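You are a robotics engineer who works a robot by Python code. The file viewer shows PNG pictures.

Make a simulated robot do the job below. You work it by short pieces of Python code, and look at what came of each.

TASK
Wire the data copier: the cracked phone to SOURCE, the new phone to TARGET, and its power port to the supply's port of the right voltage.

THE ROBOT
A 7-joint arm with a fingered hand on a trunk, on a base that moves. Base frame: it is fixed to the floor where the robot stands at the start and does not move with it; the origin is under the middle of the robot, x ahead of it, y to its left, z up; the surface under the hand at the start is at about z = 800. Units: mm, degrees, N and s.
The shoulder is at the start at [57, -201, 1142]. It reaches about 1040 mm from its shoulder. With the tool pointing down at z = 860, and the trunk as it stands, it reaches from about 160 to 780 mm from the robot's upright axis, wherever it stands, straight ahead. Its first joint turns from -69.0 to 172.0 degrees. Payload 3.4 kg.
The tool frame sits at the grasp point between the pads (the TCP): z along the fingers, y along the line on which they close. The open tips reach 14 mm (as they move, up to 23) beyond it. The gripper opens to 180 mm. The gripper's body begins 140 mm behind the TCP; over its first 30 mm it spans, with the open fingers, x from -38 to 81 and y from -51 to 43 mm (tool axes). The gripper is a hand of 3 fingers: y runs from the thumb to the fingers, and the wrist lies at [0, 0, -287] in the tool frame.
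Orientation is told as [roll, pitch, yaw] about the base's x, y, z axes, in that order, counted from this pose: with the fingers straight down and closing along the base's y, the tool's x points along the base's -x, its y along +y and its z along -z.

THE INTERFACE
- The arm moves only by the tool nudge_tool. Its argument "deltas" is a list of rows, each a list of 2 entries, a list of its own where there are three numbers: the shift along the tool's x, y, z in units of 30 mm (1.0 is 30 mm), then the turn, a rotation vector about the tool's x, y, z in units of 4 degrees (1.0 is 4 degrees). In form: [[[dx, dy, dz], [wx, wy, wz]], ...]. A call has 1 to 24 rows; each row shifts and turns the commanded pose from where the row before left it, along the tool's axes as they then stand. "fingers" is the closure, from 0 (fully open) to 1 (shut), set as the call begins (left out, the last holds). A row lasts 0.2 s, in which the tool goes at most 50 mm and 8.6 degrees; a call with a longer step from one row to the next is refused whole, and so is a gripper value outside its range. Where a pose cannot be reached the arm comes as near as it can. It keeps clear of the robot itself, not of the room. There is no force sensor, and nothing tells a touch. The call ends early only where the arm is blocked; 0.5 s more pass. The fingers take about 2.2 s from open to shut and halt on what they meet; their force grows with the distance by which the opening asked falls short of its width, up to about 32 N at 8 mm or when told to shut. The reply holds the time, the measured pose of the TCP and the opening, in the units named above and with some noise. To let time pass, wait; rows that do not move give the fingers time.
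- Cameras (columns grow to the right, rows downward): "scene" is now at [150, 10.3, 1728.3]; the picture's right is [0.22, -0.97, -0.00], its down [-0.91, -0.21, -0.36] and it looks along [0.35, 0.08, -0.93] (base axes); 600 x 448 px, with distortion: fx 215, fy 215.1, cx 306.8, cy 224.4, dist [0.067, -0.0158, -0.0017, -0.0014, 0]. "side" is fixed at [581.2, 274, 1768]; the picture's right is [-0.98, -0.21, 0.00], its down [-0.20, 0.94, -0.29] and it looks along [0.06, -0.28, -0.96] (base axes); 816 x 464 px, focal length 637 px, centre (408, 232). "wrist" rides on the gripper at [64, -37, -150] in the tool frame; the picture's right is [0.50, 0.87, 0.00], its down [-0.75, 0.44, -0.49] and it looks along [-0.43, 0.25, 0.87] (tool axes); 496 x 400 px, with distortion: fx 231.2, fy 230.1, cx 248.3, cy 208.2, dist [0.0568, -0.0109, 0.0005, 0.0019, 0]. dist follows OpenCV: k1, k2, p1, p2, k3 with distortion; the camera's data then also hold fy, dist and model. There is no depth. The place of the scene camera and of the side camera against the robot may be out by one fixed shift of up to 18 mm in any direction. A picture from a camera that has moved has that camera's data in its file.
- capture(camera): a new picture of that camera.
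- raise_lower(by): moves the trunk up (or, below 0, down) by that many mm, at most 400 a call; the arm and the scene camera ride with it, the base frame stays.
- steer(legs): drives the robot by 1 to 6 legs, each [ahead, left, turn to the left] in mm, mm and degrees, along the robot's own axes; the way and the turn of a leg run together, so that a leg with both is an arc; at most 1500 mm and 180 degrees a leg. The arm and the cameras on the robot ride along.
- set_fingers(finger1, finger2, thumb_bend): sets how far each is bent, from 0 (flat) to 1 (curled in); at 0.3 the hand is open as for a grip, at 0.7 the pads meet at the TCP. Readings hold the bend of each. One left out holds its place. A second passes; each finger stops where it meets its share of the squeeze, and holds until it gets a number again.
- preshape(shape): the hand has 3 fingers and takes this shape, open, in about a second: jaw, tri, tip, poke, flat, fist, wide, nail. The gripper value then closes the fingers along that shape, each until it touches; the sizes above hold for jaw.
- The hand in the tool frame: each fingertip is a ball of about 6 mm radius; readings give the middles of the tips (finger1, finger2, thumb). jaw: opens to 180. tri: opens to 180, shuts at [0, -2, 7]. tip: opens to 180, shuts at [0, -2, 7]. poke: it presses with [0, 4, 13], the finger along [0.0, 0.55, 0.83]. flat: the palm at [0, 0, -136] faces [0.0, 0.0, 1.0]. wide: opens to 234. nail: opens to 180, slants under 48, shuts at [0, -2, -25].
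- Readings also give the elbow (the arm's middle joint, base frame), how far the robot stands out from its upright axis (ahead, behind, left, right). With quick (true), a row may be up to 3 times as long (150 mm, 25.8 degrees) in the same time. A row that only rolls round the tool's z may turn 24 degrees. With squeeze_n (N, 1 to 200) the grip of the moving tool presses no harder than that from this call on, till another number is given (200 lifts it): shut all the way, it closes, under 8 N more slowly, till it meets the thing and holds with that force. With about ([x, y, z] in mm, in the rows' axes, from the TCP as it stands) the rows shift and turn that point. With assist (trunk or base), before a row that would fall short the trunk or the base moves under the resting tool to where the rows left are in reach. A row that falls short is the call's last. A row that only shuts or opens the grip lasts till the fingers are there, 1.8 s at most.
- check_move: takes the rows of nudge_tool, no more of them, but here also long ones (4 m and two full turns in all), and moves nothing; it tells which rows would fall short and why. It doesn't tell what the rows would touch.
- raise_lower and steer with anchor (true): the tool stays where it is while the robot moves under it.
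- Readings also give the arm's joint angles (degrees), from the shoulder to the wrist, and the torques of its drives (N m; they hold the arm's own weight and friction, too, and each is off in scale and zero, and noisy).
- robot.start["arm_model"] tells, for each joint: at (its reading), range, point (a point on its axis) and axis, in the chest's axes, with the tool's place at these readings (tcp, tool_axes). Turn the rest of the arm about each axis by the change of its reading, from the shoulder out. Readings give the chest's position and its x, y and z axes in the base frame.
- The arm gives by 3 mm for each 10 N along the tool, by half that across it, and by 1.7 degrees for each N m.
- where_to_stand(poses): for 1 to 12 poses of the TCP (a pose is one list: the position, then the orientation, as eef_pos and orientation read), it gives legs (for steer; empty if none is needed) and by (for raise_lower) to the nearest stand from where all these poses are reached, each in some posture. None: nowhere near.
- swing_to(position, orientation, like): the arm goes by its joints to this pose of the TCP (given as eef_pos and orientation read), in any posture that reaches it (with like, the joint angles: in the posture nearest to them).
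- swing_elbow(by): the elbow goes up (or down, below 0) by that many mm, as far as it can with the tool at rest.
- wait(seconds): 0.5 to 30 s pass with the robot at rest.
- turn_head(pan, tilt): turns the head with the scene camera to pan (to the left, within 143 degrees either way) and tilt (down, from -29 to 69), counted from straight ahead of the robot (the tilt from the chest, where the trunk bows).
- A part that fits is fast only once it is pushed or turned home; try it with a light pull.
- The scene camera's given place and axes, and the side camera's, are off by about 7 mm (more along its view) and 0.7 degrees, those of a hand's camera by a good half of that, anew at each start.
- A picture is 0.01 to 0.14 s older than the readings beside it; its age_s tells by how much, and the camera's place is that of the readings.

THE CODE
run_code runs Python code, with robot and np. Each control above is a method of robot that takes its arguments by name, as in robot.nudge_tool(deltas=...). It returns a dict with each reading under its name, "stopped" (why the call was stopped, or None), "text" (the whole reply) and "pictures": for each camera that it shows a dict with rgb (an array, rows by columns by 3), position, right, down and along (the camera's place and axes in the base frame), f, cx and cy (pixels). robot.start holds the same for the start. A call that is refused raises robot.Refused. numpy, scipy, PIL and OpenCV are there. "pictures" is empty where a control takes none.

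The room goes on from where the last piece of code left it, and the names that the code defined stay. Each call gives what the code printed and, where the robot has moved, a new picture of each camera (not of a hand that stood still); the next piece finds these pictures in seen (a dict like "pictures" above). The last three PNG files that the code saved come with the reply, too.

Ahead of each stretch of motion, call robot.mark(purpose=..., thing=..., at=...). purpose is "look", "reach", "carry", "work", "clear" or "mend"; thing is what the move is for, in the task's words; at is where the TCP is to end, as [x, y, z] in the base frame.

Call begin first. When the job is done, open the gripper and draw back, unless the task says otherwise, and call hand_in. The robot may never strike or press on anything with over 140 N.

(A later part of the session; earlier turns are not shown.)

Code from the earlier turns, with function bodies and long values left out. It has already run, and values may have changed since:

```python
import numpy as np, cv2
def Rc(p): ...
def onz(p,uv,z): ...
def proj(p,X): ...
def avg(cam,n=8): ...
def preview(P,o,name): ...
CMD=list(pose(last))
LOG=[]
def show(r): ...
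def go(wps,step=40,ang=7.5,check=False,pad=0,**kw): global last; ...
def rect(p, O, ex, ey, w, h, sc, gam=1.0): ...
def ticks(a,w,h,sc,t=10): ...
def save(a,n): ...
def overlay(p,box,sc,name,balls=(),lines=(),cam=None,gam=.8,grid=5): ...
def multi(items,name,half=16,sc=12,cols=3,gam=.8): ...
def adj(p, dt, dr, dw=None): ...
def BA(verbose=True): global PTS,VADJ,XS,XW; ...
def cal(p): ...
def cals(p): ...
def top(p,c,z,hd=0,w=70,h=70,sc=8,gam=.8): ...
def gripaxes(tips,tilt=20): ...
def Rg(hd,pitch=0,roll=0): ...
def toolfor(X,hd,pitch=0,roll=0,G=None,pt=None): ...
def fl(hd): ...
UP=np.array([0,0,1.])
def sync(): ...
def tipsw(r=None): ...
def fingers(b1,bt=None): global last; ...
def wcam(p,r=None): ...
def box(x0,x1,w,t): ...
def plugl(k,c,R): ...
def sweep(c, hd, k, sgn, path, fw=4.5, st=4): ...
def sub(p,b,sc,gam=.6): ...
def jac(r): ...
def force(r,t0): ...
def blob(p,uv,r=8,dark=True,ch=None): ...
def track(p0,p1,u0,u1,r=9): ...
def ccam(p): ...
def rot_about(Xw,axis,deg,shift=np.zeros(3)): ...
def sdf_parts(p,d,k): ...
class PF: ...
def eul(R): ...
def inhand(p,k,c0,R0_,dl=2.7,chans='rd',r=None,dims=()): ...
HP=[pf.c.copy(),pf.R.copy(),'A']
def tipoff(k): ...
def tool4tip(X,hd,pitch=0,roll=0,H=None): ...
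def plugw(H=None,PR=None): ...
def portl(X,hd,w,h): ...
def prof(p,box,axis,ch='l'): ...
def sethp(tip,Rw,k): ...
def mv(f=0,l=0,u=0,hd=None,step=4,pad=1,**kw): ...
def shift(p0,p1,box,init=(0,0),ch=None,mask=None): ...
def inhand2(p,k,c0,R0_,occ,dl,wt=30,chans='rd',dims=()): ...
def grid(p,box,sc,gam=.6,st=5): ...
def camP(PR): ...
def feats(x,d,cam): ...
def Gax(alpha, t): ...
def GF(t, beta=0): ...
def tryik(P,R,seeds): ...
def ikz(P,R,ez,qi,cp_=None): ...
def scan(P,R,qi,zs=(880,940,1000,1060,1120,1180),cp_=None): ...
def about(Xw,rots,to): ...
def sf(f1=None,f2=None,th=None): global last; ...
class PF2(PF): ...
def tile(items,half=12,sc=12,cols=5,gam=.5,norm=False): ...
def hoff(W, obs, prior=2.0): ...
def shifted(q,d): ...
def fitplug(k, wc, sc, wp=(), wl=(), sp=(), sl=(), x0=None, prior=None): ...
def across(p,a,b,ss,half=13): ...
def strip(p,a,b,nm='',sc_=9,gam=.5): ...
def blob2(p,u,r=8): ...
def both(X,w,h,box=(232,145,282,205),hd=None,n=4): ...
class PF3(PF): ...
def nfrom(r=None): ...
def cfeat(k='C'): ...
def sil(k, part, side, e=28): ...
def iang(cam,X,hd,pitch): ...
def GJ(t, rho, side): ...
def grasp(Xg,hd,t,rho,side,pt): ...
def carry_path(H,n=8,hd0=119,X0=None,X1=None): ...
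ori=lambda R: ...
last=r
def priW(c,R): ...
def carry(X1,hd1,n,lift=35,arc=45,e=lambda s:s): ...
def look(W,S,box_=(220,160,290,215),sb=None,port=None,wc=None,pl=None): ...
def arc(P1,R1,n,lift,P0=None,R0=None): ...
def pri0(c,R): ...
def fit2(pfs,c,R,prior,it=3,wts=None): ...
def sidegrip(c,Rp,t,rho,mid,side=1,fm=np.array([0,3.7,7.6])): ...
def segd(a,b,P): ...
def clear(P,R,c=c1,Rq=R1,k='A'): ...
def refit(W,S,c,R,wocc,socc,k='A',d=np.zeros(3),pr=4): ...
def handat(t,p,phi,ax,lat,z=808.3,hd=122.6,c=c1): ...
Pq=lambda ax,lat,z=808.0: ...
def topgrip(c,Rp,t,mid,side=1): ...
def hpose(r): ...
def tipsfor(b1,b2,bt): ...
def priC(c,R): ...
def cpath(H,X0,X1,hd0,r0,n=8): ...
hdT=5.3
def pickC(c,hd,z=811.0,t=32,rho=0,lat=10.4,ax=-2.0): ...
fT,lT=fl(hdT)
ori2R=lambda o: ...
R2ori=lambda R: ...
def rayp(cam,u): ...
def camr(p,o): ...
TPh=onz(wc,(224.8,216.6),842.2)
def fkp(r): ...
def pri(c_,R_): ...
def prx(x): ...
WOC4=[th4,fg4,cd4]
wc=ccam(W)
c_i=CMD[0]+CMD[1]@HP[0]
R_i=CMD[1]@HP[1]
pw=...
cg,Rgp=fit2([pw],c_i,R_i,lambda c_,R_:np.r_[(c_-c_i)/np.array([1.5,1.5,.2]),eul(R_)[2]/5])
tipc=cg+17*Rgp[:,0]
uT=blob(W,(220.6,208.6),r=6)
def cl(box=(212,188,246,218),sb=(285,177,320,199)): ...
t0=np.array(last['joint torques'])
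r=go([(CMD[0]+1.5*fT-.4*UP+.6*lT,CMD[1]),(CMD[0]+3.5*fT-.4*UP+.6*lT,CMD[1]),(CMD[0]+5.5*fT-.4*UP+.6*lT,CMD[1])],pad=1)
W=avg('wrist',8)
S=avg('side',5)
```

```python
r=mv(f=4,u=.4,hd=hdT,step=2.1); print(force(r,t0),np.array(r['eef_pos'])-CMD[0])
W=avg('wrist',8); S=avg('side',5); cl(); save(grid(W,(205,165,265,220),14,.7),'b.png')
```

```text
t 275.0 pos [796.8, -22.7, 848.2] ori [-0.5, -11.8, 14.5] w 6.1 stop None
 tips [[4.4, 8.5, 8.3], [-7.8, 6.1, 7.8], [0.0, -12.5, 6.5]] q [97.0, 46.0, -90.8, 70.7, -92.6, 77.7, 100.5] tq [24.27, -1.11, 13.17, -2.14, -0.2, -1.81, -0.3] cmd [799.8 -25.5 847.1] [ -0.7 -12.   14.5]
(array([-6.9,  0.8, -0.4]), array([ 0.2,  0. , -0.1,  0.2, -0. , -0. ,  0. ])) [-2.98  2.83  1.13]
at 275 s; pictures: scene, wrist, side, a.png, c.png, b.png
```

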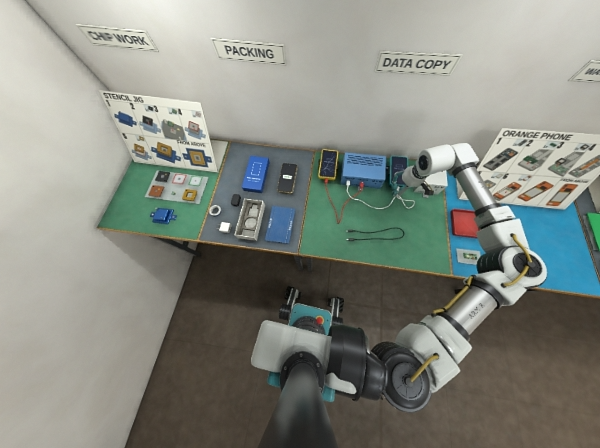

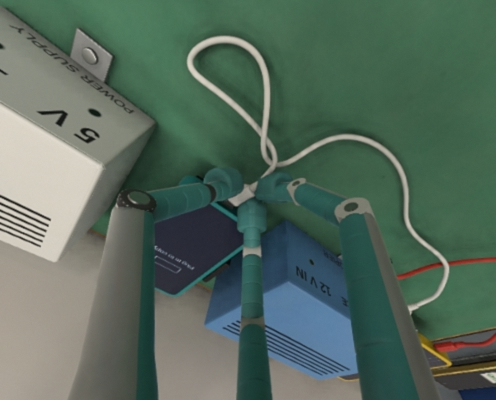

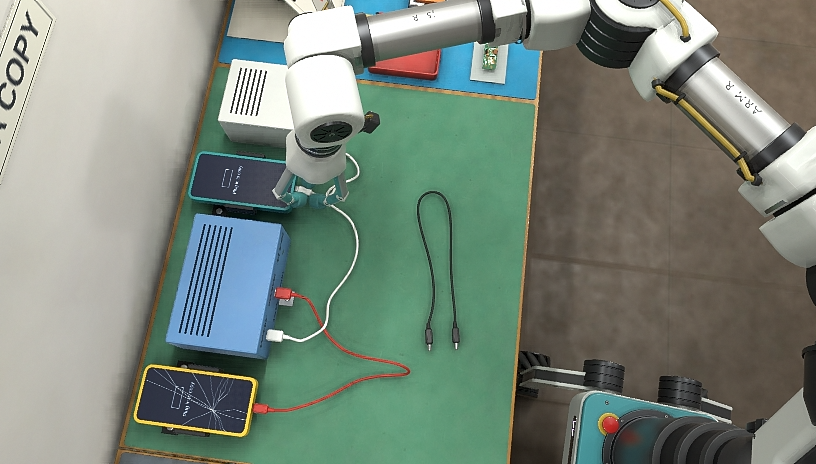

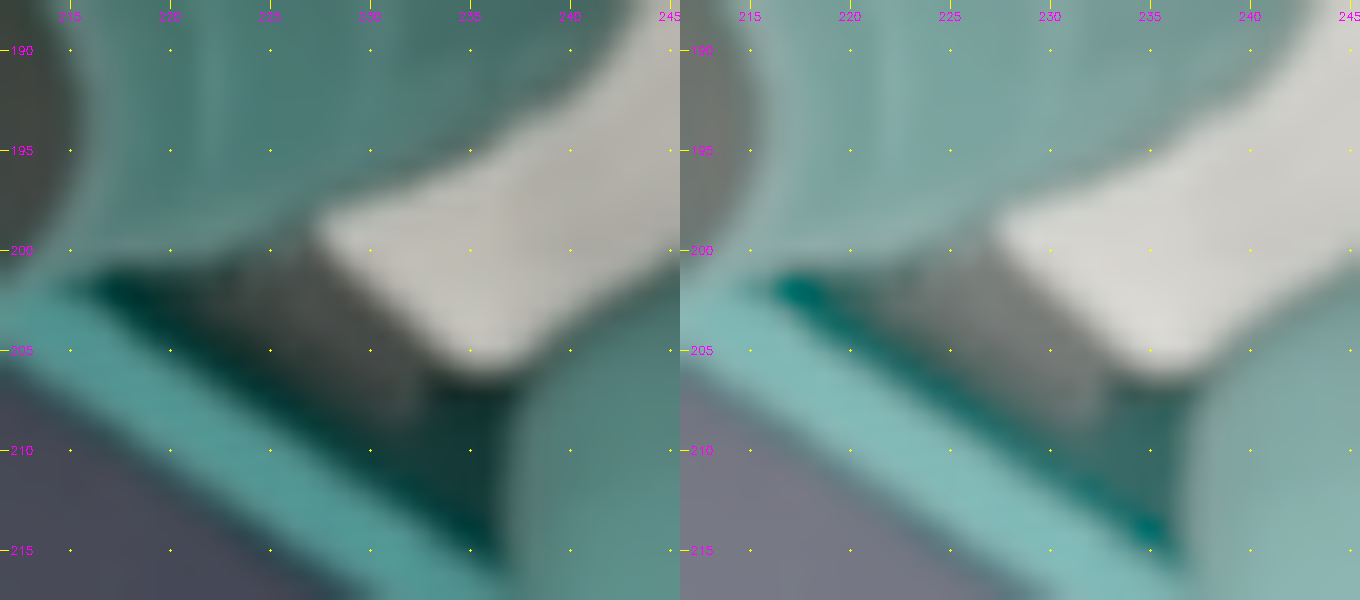

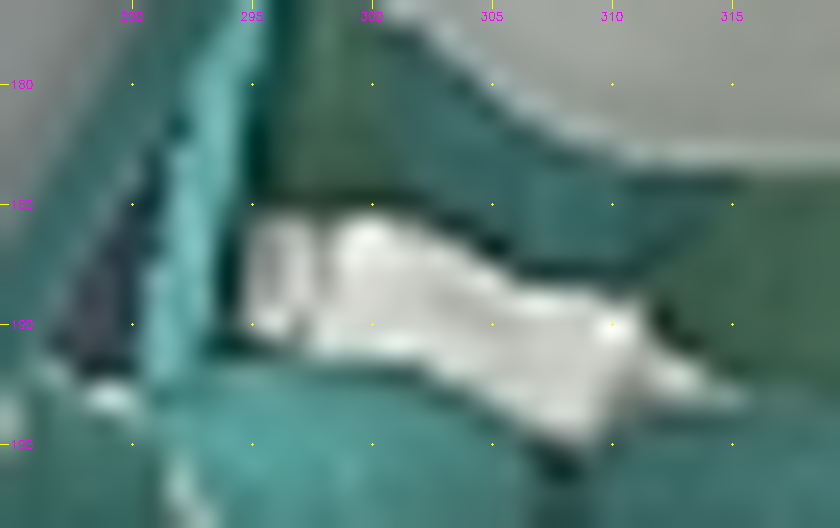

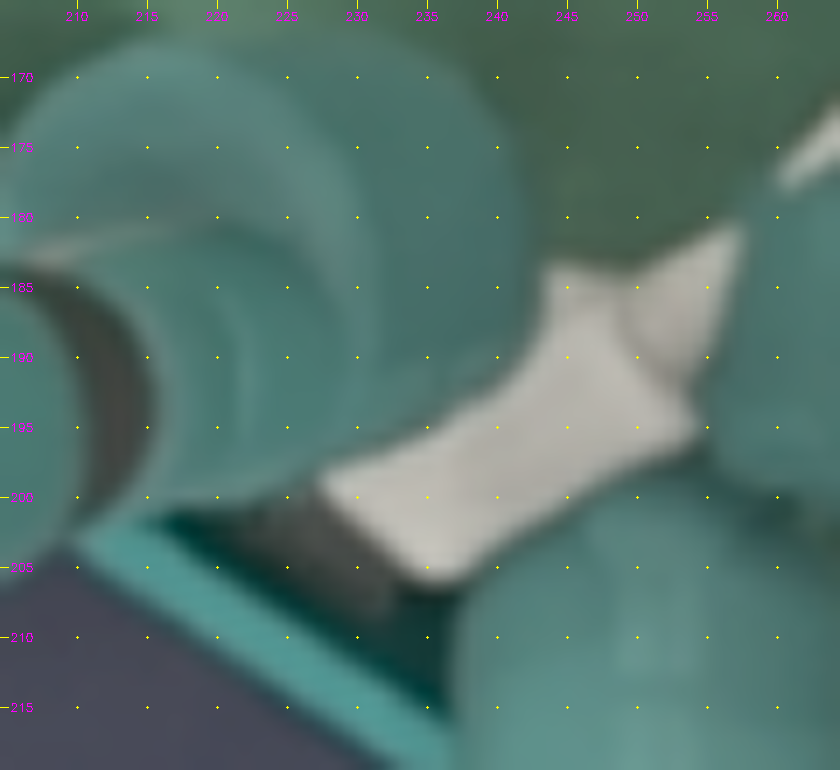

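```python
wc=ccam(W); sc=cals(S)
def portpx(W): return blob2(W,(311,262))
print(portpx(W),proj(wc,np.array(PTS['P'])))
dh=np.array([-2.8,2.2,1.8])
th5=[(205,163),(232,166),(240,172),(243.3,181),(243.3,188),(240,192.5),(234,196),(227,198.5),(220,201),(205,203)]
fg5=[(266,172),(260,178),(257.5,181),(255.5,188),(254.5,192),(255,196),(248,198.5),(242,202),(238,206),(237,218),(275,218),(275,170)]
ph5=[(210,198),(221,201),(232,209),(232,218),(210,218)]
c_i=onz(shifted(wc,dh),(240.7,194.6),841.5); R_i=Rg(-5,0,0)
pw=PF3(W,shifted(wc,dh),'C',c_i,R_i,chans='rb',occ=[th5,fg5,ph5])
cg,Rgp=fit2([pw],c_i,R_i,lambda c_,R_:np.r_[(c_-c_i)[:2]/2,((c_+17*R_[:,0])[2]-841.5)/.5,eul(R_)[2]/6]); pw.show('a.png')
tp_=cg+17*Rgp[:,0]; print(tp_,(tp_-TPh)@fT,(tp_-TPh)@lT,(CMD[0]+dh+np.array(last['fingertips'])@CMD[1].T-cg)@Rgp)
overlay(S,(285,177,320,199),24,'c.png',[],plugl('C',cg,Rgp),cam=sc)
```

```text
[311.2 261.7] [315.5  263.22]
[808.05 -25.51 839.63] [-10.31   8.47 -13.68]
[824.59 -28.52 842.14] 2.951055349057412 -0.3971326302960901 [[-16.92   5.91   4.14]
 [ -4.86   8.31   6.06]
 [ -4.31 -11.27   1.07]]
at 275 s; pictures: a.png, c.png
```

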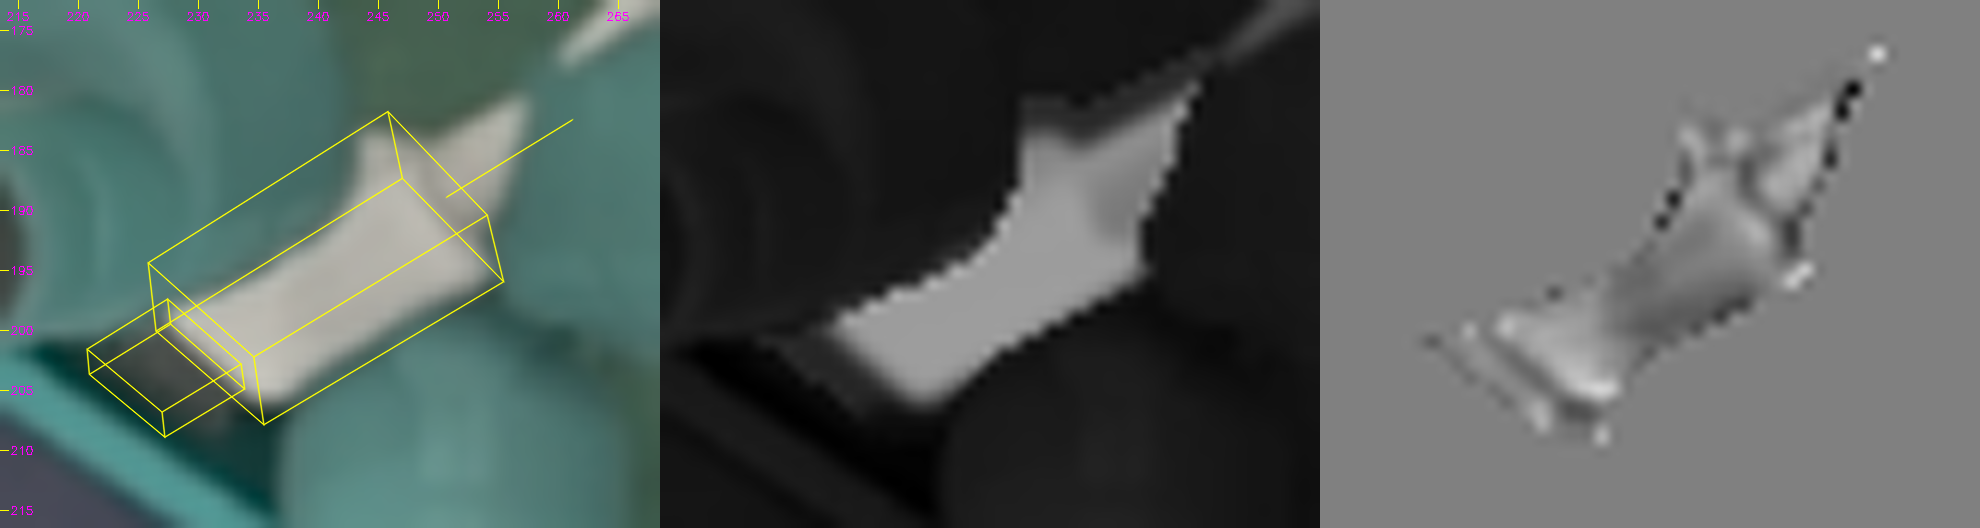

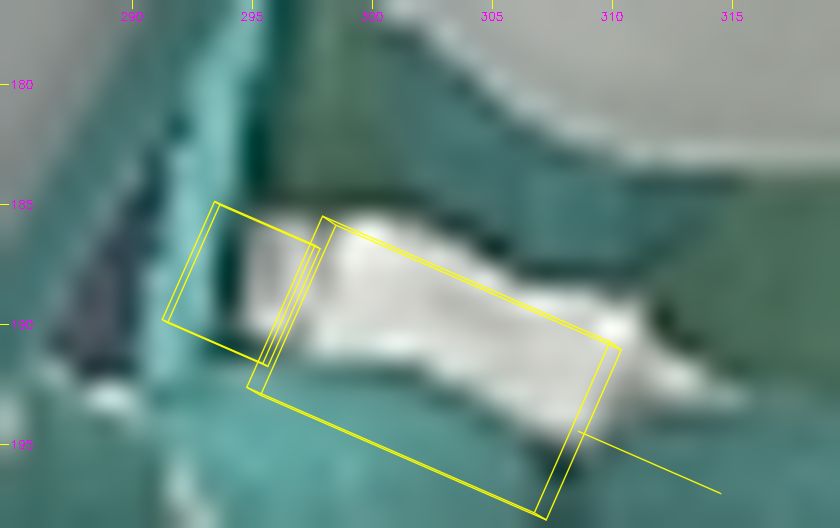

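```python
Xt=plugw()[0]-4*fT
r=go([rot_about(Xt,UP,a,-lT*.8*a/7) for a in (3.5,7)],pad=1); print(force(r,t0),np.array(r['eef_pos'])-CMD[0])
W=avg('wrist',8); S=avg('side',5); save(grid(S,(285,177,320,199),24,.9),'c.png'); save(grid(W,(205,165,265,220),14,.7),'b.png')
```

```text
t 276.1 pos [797.7, -27.4, 848.8] ori [-0.7, -11.7, 21.2] w 6.3 stop None
 tips [[8.0, 4.1, 7.6], [-5.3, 4.5, 7.2], [-0.3, -15.4, 8.1]] q [96.5, 46.5, -90.2, 69.7, -91.6, 77.6, 92.1] tq [23.47, -1.06, 13.24, -1.71, 0.35, -1.73, -0.29] cmd [799.7 -29.3 847.1] [ -0.7 -12.   21.5]
(array([-5.9, -0.4, -0.5]), array([-0.3,  0.8, -0.1, -0. ,  0.1, -0. ,  0. ])) [-1.99  1.94  1.73]
at 276 s; pictures: scene, wrist, side, c.png, b.png
```

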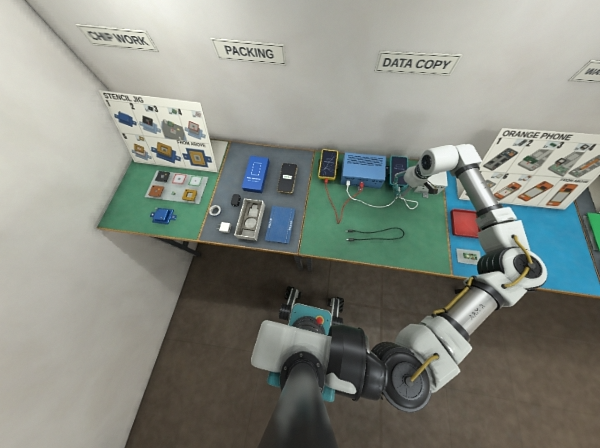

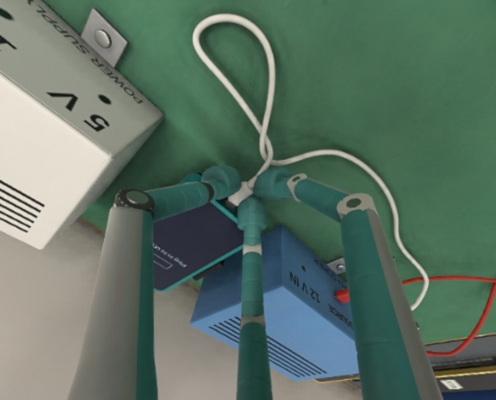

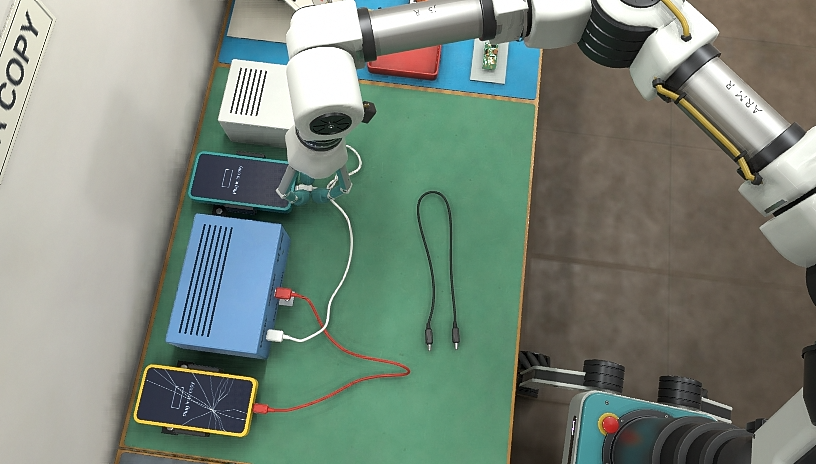

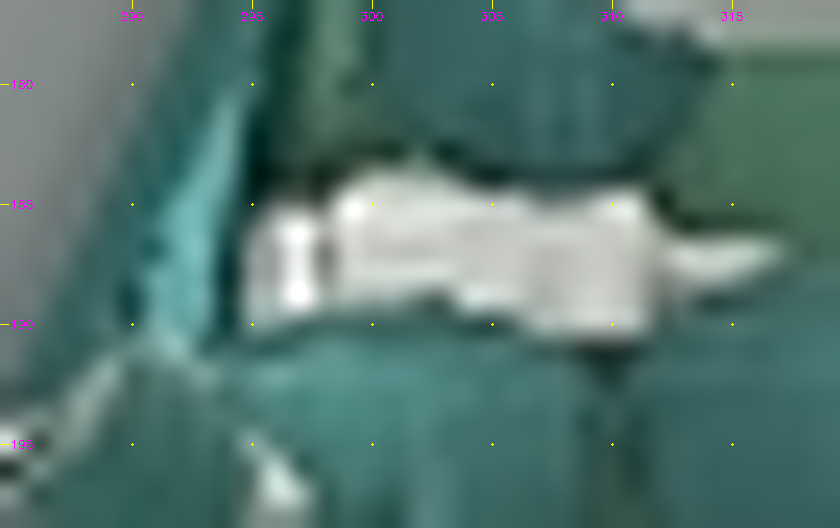

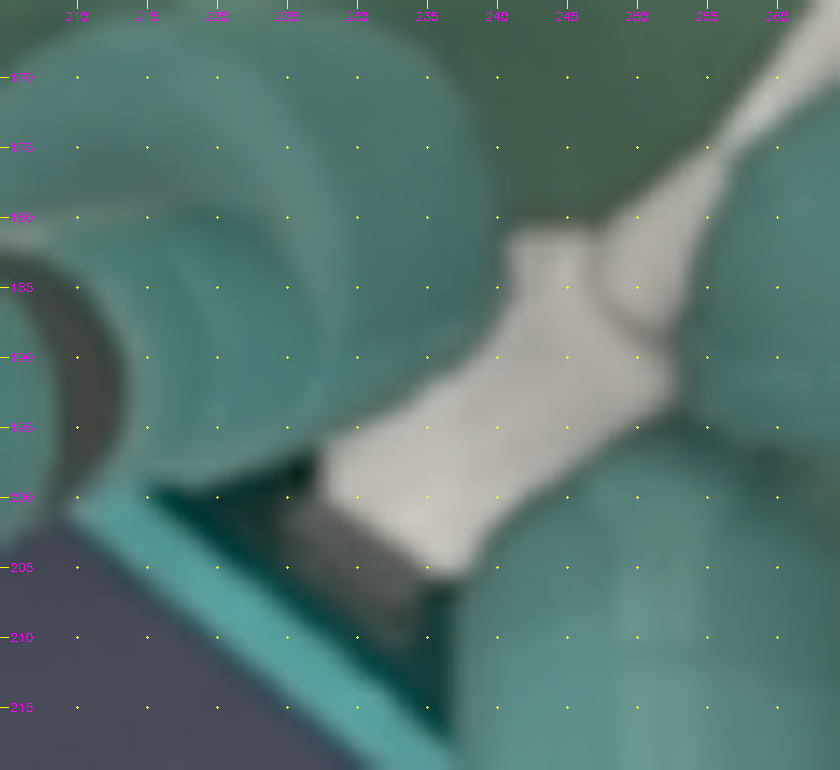

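```python
idx=[i for i,r_ in enumerate(LOG) if r_['eef_pos'][1]>270 and r_['eef_pos'][0]>700 and r_['eef_pos'][2]<870]
print(idx)
tb=None
for i in idx:
    r_=LOG[i]
    if tb is None: tb=np.array(r_['joint torques'])
    print(i,r_['clock'],r_['eef_pos'],r_['orientation'],force(r_,tb)[0],r_['fingertips'],list(r_['pictures'].keys()))
```

```text
[86, 87, 88, 89, 90, 91, 92, 93, 94, 95]
86 158.2 [749.2, 284.3, 846.7] [-74.9, 9.5, 157.2] [0. 0. 0.] [[5.1, 6.1, 7.8], [-6.2, 6.1, 7.6], [-0.4, -9.0, 3.5]] []
87 159.6 [766.1, 290.8, 839.8] [-72.9, 4.9, 159.5] [ 0.8 -0.2 -0. ] [[5.1, 6.1, 7.8], [-6.2, 6.1, 7.6], [-0.4, -9.0, 3.5]] []
88 160.7 [772.8, 291.0, 839.0] [-72.9, 4.9, 159.6] [-2.9 -0.1  0.4] [[5.6, 5.4, 6.7], [-6.5, 5.7, 8.4], [-0.4, -9.0, 3.5]] []
89 161.8 [776.4, 292.1, 838.9] [-72.9, 4.7, 159.7] [-6.6 -1.5  0.3] [[6.3, 7.4, 8.5], [-4.9, 7.3, 6.7], [0.3, -5.7, 4.5]] []
90 163.3 [775.8, 290.1, 842.1] [-70.5, -2.9, 160.6] [-7.  -0.7  0.7] [[4.3, 6.1, 7.4], [-5.8, 5.5, 6.9], [0.2, -7.0, 4.0]] []
91 164.4 [777.7, 290.0, 842.7] [-70.4, -2.8, 154.1] [-10.1   1.3   1.8] [[4.3, 6.1, 7.4], [-5.4, 5.2, 7.5], [-0.4, -6.2, 4.8]] []
92 165.5 [780.3, 290.4, 841.8] [-71.0, -1.6, 154.3] [-13.5  -1.2   2.4] [[4.3, 6.1, 7.4], [-5.4, 5.2, 7.5], [-0.4, -6.2, 4.8]] []
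93 167.0 [782.6, 291.2, 844.4] [-71.0, -1.6, 154.2] [-16.1  -1.2   2.9] [[3.4, 8.1, 7.3], [-7.6, 6.6, 7.8], [-0.1, -5.4, 3.6]] []
94 167.9 [781.0, 290.4, 842.0] [-71.1, -1.5, 153.8] [-0.1  4.3 -0.6] [[4.8, 7.4, 8.1], [-6.1, 6.2, 8.4], [-0.4, -6.5, 4.0]] []
95 169.4 [779.3, 286.1, 839.9] [-70.9, -1.4, 153.4] [-4.  -3.7  0.3] [[6.5, 4.2, 8.4], [-5.0, 6.0, 7.7], [0.5, -23.3, 5.9]] []
at 276 s; pictures: none, as the robot has not moved
```

```python
r=mv(f=5.5,l=.6,hd=hdT,step=2.9); print(force(r,t0),np.array(r['eef_pos'])-CMD[0])
W=avg('wrist',8); S=avg('side',5); save(grid(S,(285,177,320,199),24,.9),'c.png'); save(grid(W,(205,165,265,220),14,.7),'b.png')
```

```text
t 277.0 pos [801.0, -27.8, 848.3] ori [-0.6, -11.4, 21.4] w 6.9 stop None
 tips [[8.0, 6.5, 8.0], [-5.7, 4.9, 6.6], [0.9, -14.4, 8.0]] q [96.4, 45.8, -90.2, 68.4, -91.4, 77.9, 91.4] tq [26.12, -2.68, 14.36, -2.75, -0.21, -3.09, -0.34] cmd [805.1 -28.2 847.1] [ -0.7 -12.   21.5]
(array([-11.1,  -0.4,  -1. ]), array([ 0.5, -0.4, -0.2, -0.1, -0. ,  0. , -0. ])) [-4.11  0.43  1.23]
at 277 s; pictures: scene, wrist, side, c.png, b.png
```

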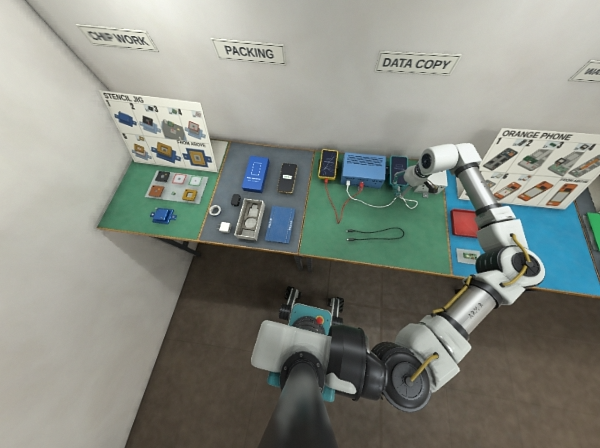

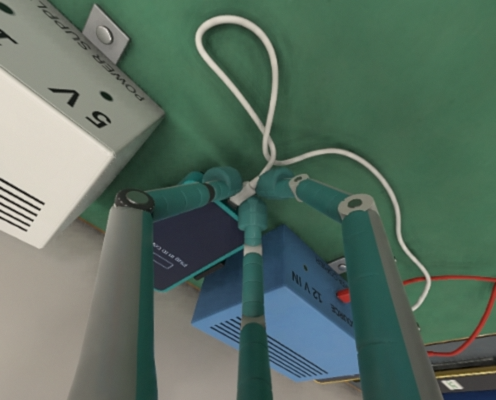

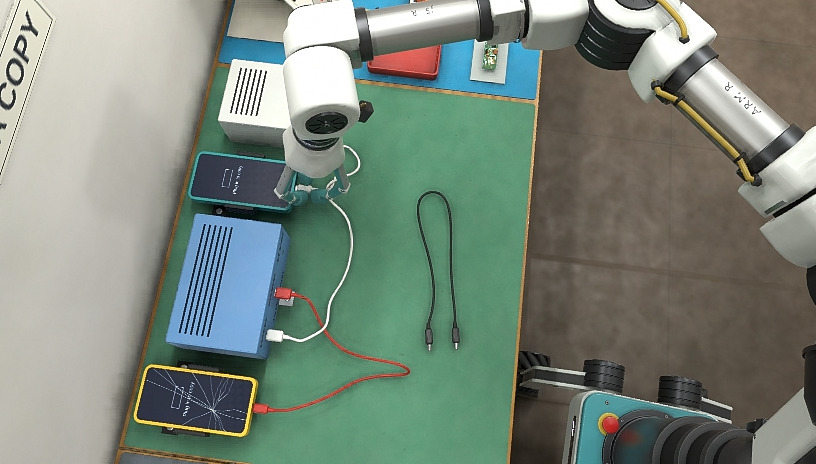

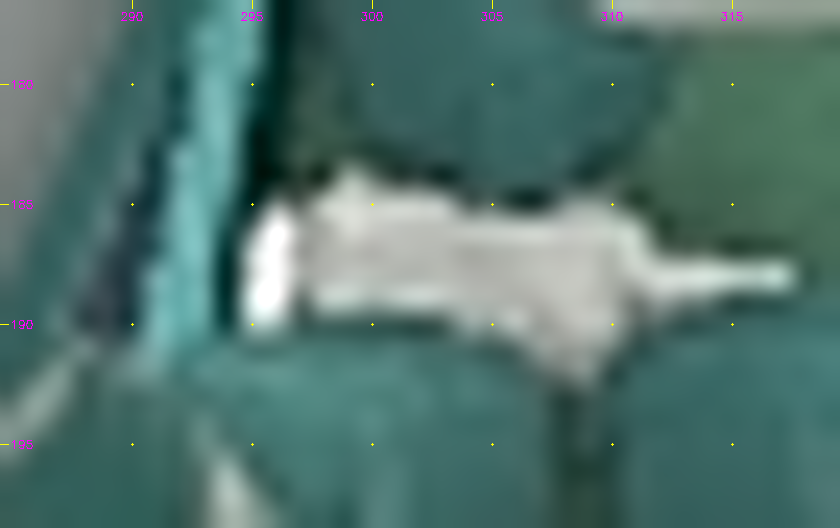

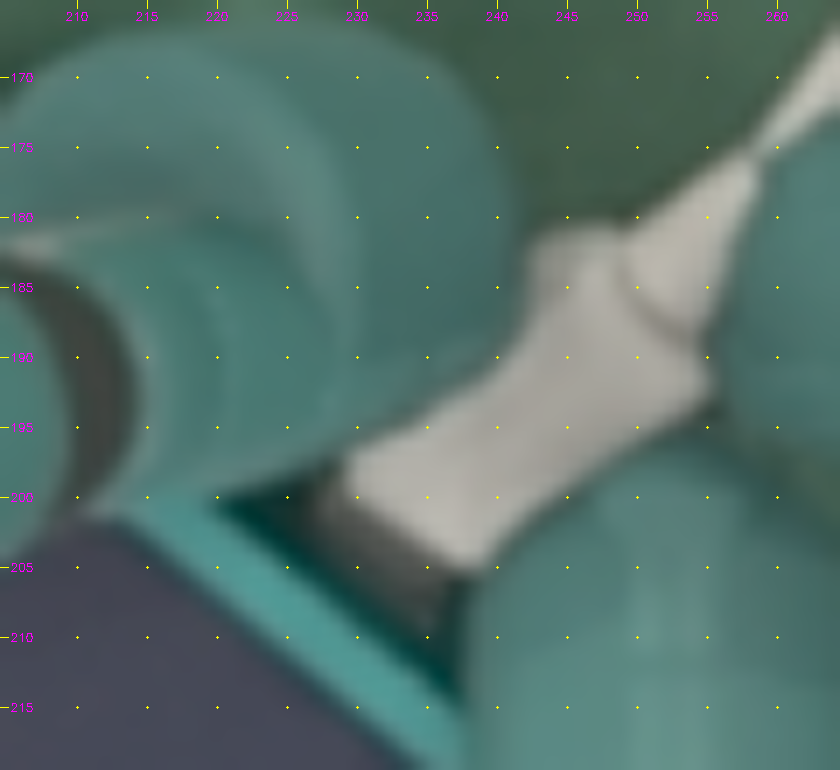

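```python
r=mv(f=5,u=1.3,hd=hdT,step=2.7); print(force(r,t0),np.array(r['eef_pos'])-CMD[0])
W=avg('wrist',8); S=avg('side',5); save(grid(S,(285,177,320,199),24,.9),'c.png'); save(grid(W,(205,165,265,220),14,.7),'b.png')
```

```text
t 278.2 pos [805.6, -27.1, 849.7] ori [-0.5, -11.5, 21.4] w 9.2 stop None
 tips [[11.7, 6.1, 8.8], [-5.4, 5.3, 7.8], [-0.2, -16.3, 7.9]] q [96.5, 44.9, -90.0, 66.9, -91.1, 77.9, 90.7] tq [25.26, 0.24, 13.19, -3.22, -0.95, -2.85, -0.27] cmd [810.1 -27.8 848.4] [ -0.7 -12.   21.5]
(array([-11.3,   2.2,   0.2]), array([ 0.4,  0.7, -0.4,  0.4,  0. , -0. ,  0. ])) [-4.49  0.67  1.33]
at 278 s; pictures: scene, wrist, side, c.png, b.png
```

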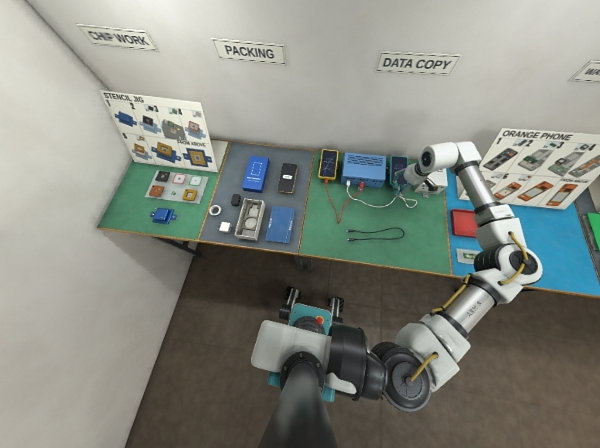

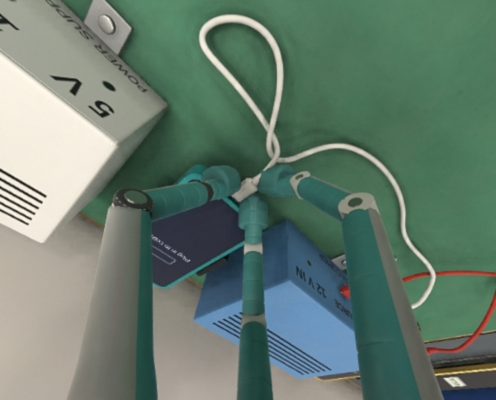

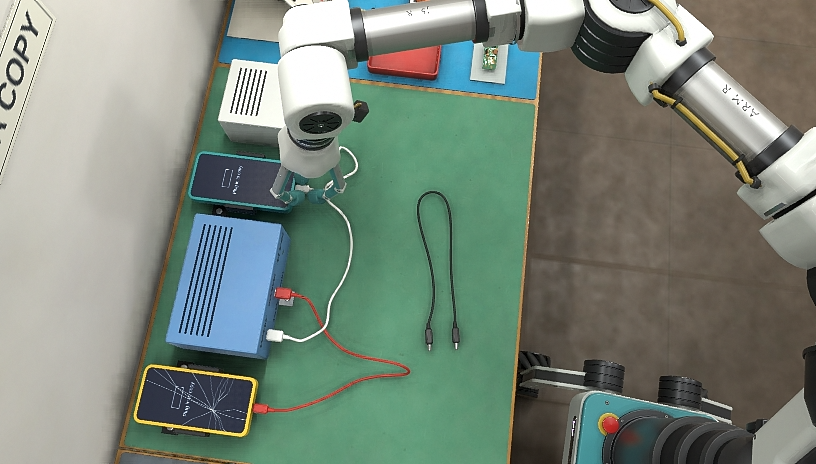

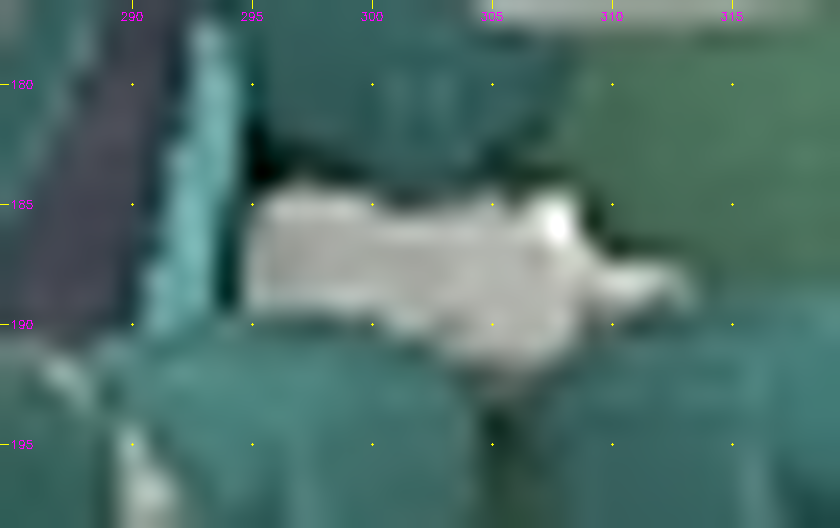

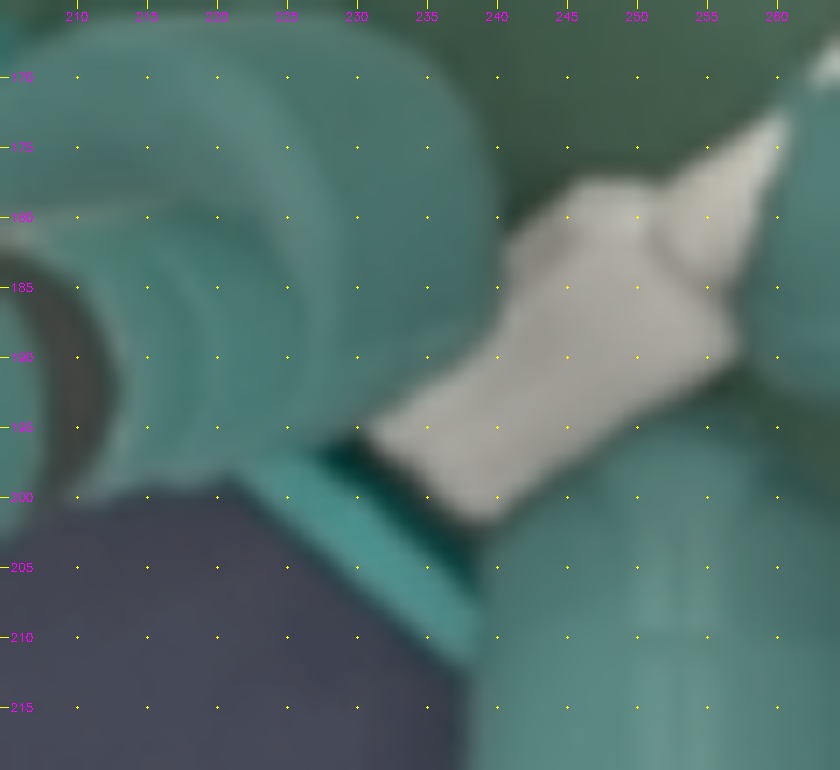

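```python
Sp=S
r=mv(f=3,hd=hdT,step=3); print(force(r,t0),np.array(r['eef_pos'])-CMD[0])
W=avg('wrist',8); S=avg('side',8); save(np.hstack([grid(Sp,(285,177,320,199),24,.9),grid(S,(285,177,320,199),24,.9)]),'c.png'); save(grid(W,(205,165,265,220),14,.7),'b.png')
save(grid(S,(180,140,310,225),9,.9,st=10),'a.png')
```

```text
t 279.3 pos [805.8, -27.3, 849.4] ori [-0.5, -11.3, 21.3] w 10.0 stop None
 tips [[12.8, 7.4, 8.8], [-5.1, 4.9, 7.6], [-0.7, -14.6, 8.0]] q [96.4, 44.4, -90.0, 66.0, -91.0, 78.2, 90.4] tq [26.06, -1.79, 13.89, -3.05, -0.79, -4.03, -0.38] cmd [813.1 -27.5 848.4] [ -0.7 -12.   21.5]
(array([-15.1,  -0.1,   1.1]), array([ 0.7,  0.5, -0.5,  0.4, -0. , -0. , -0.1])) [-7.27  0.19  1.03]
at 279 s; pictures: scene, wrist, side, c.png, b.png, a.png
```

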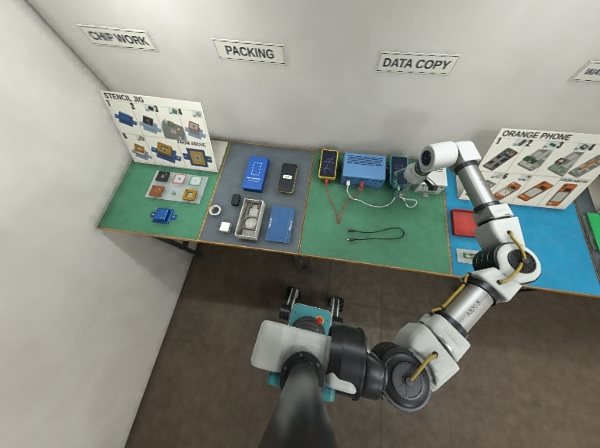

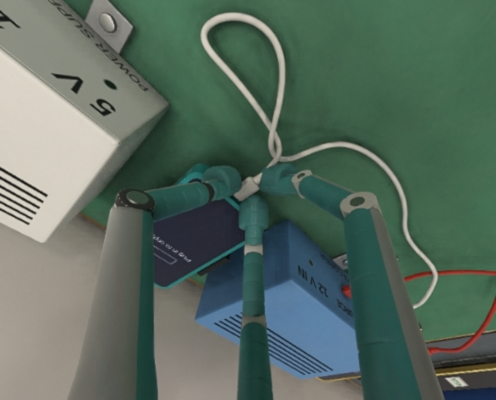

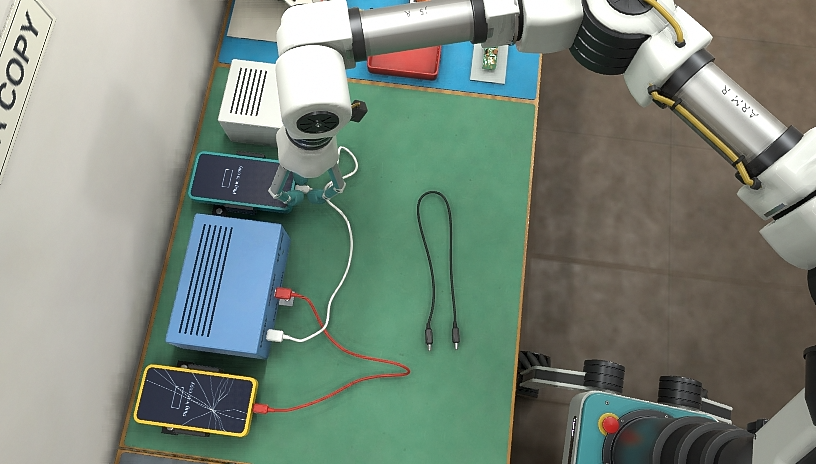

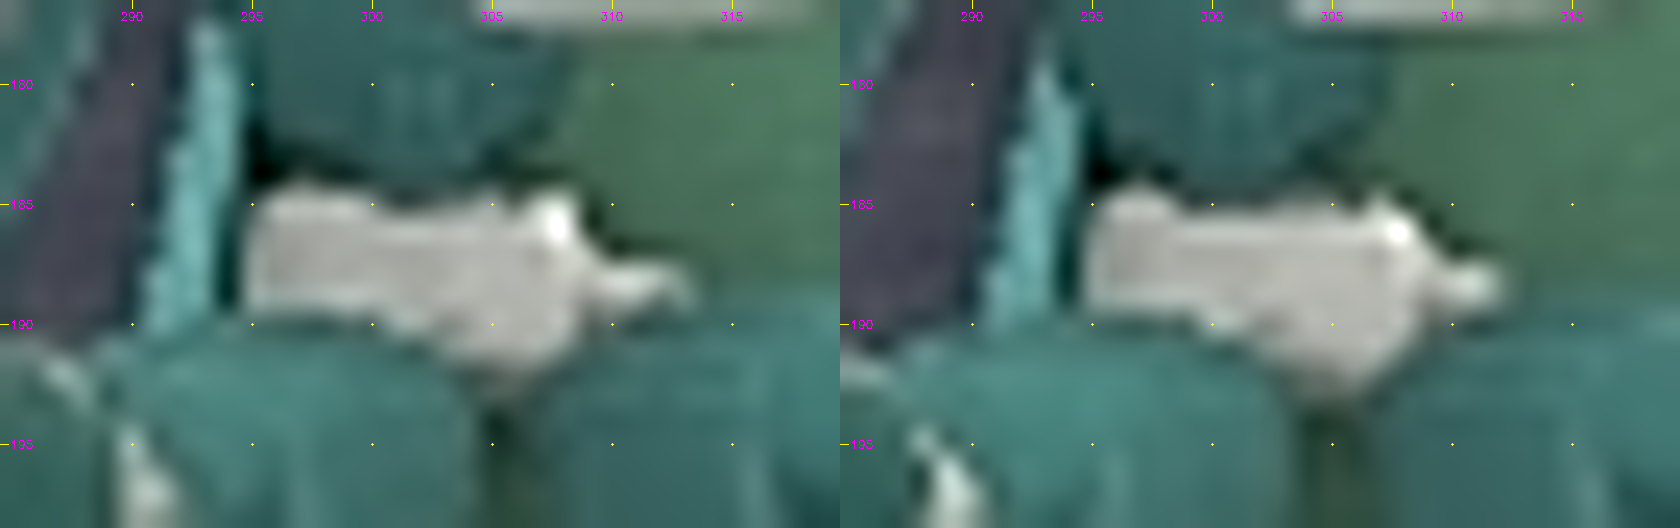

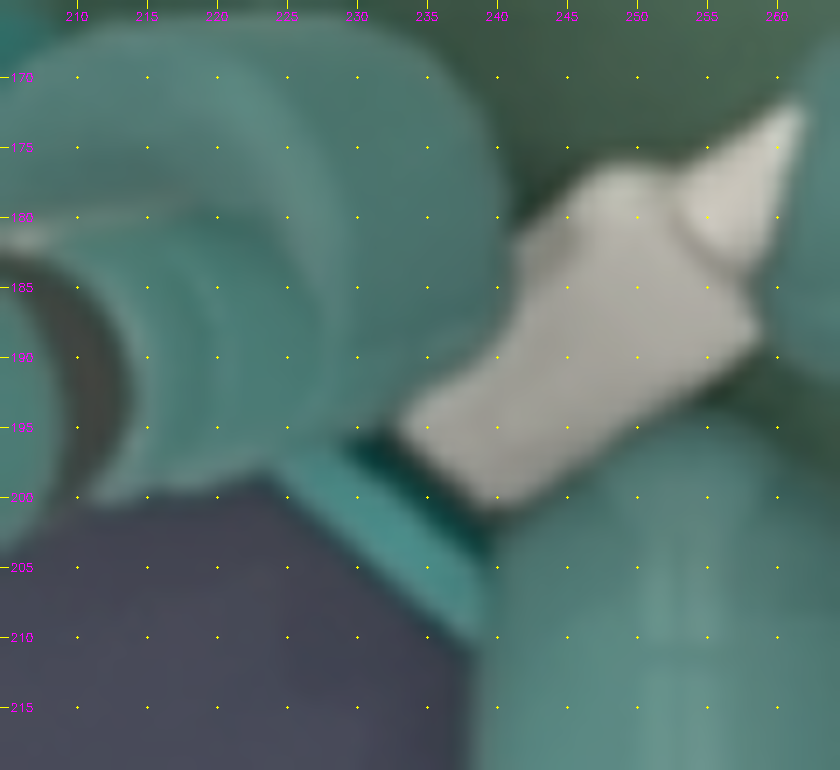

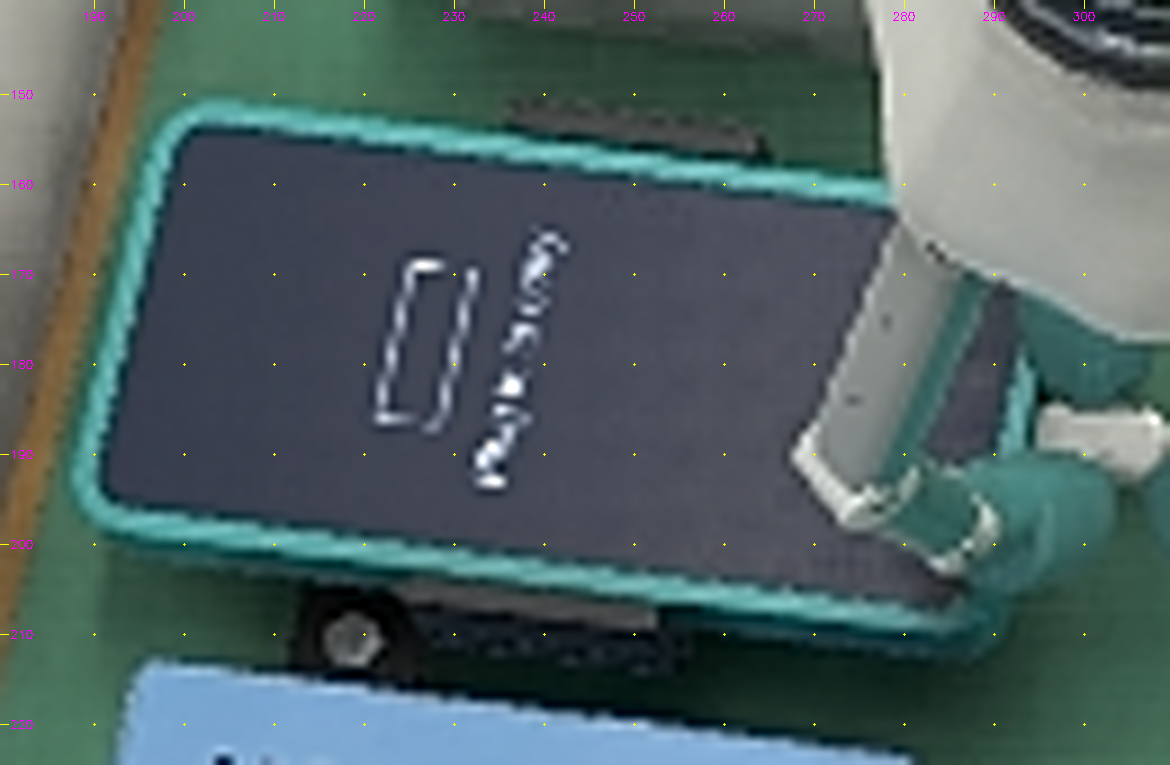

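```python
S=avg('side',12); sc=cals(S); S_B=S
save(grid(S,(415,315,470,358),20,.6),'a.png')
save(top(sc,(552,148),807,hd=103,w=90,h=80,sc=10,gam=.6),'b.png')
Sc=avg('scene',8); save(grid(Sc,(340,220,410,250),16,.7),'c.png')
```

```text
at 279 s; pictures: a.png, b.png, c.png
```

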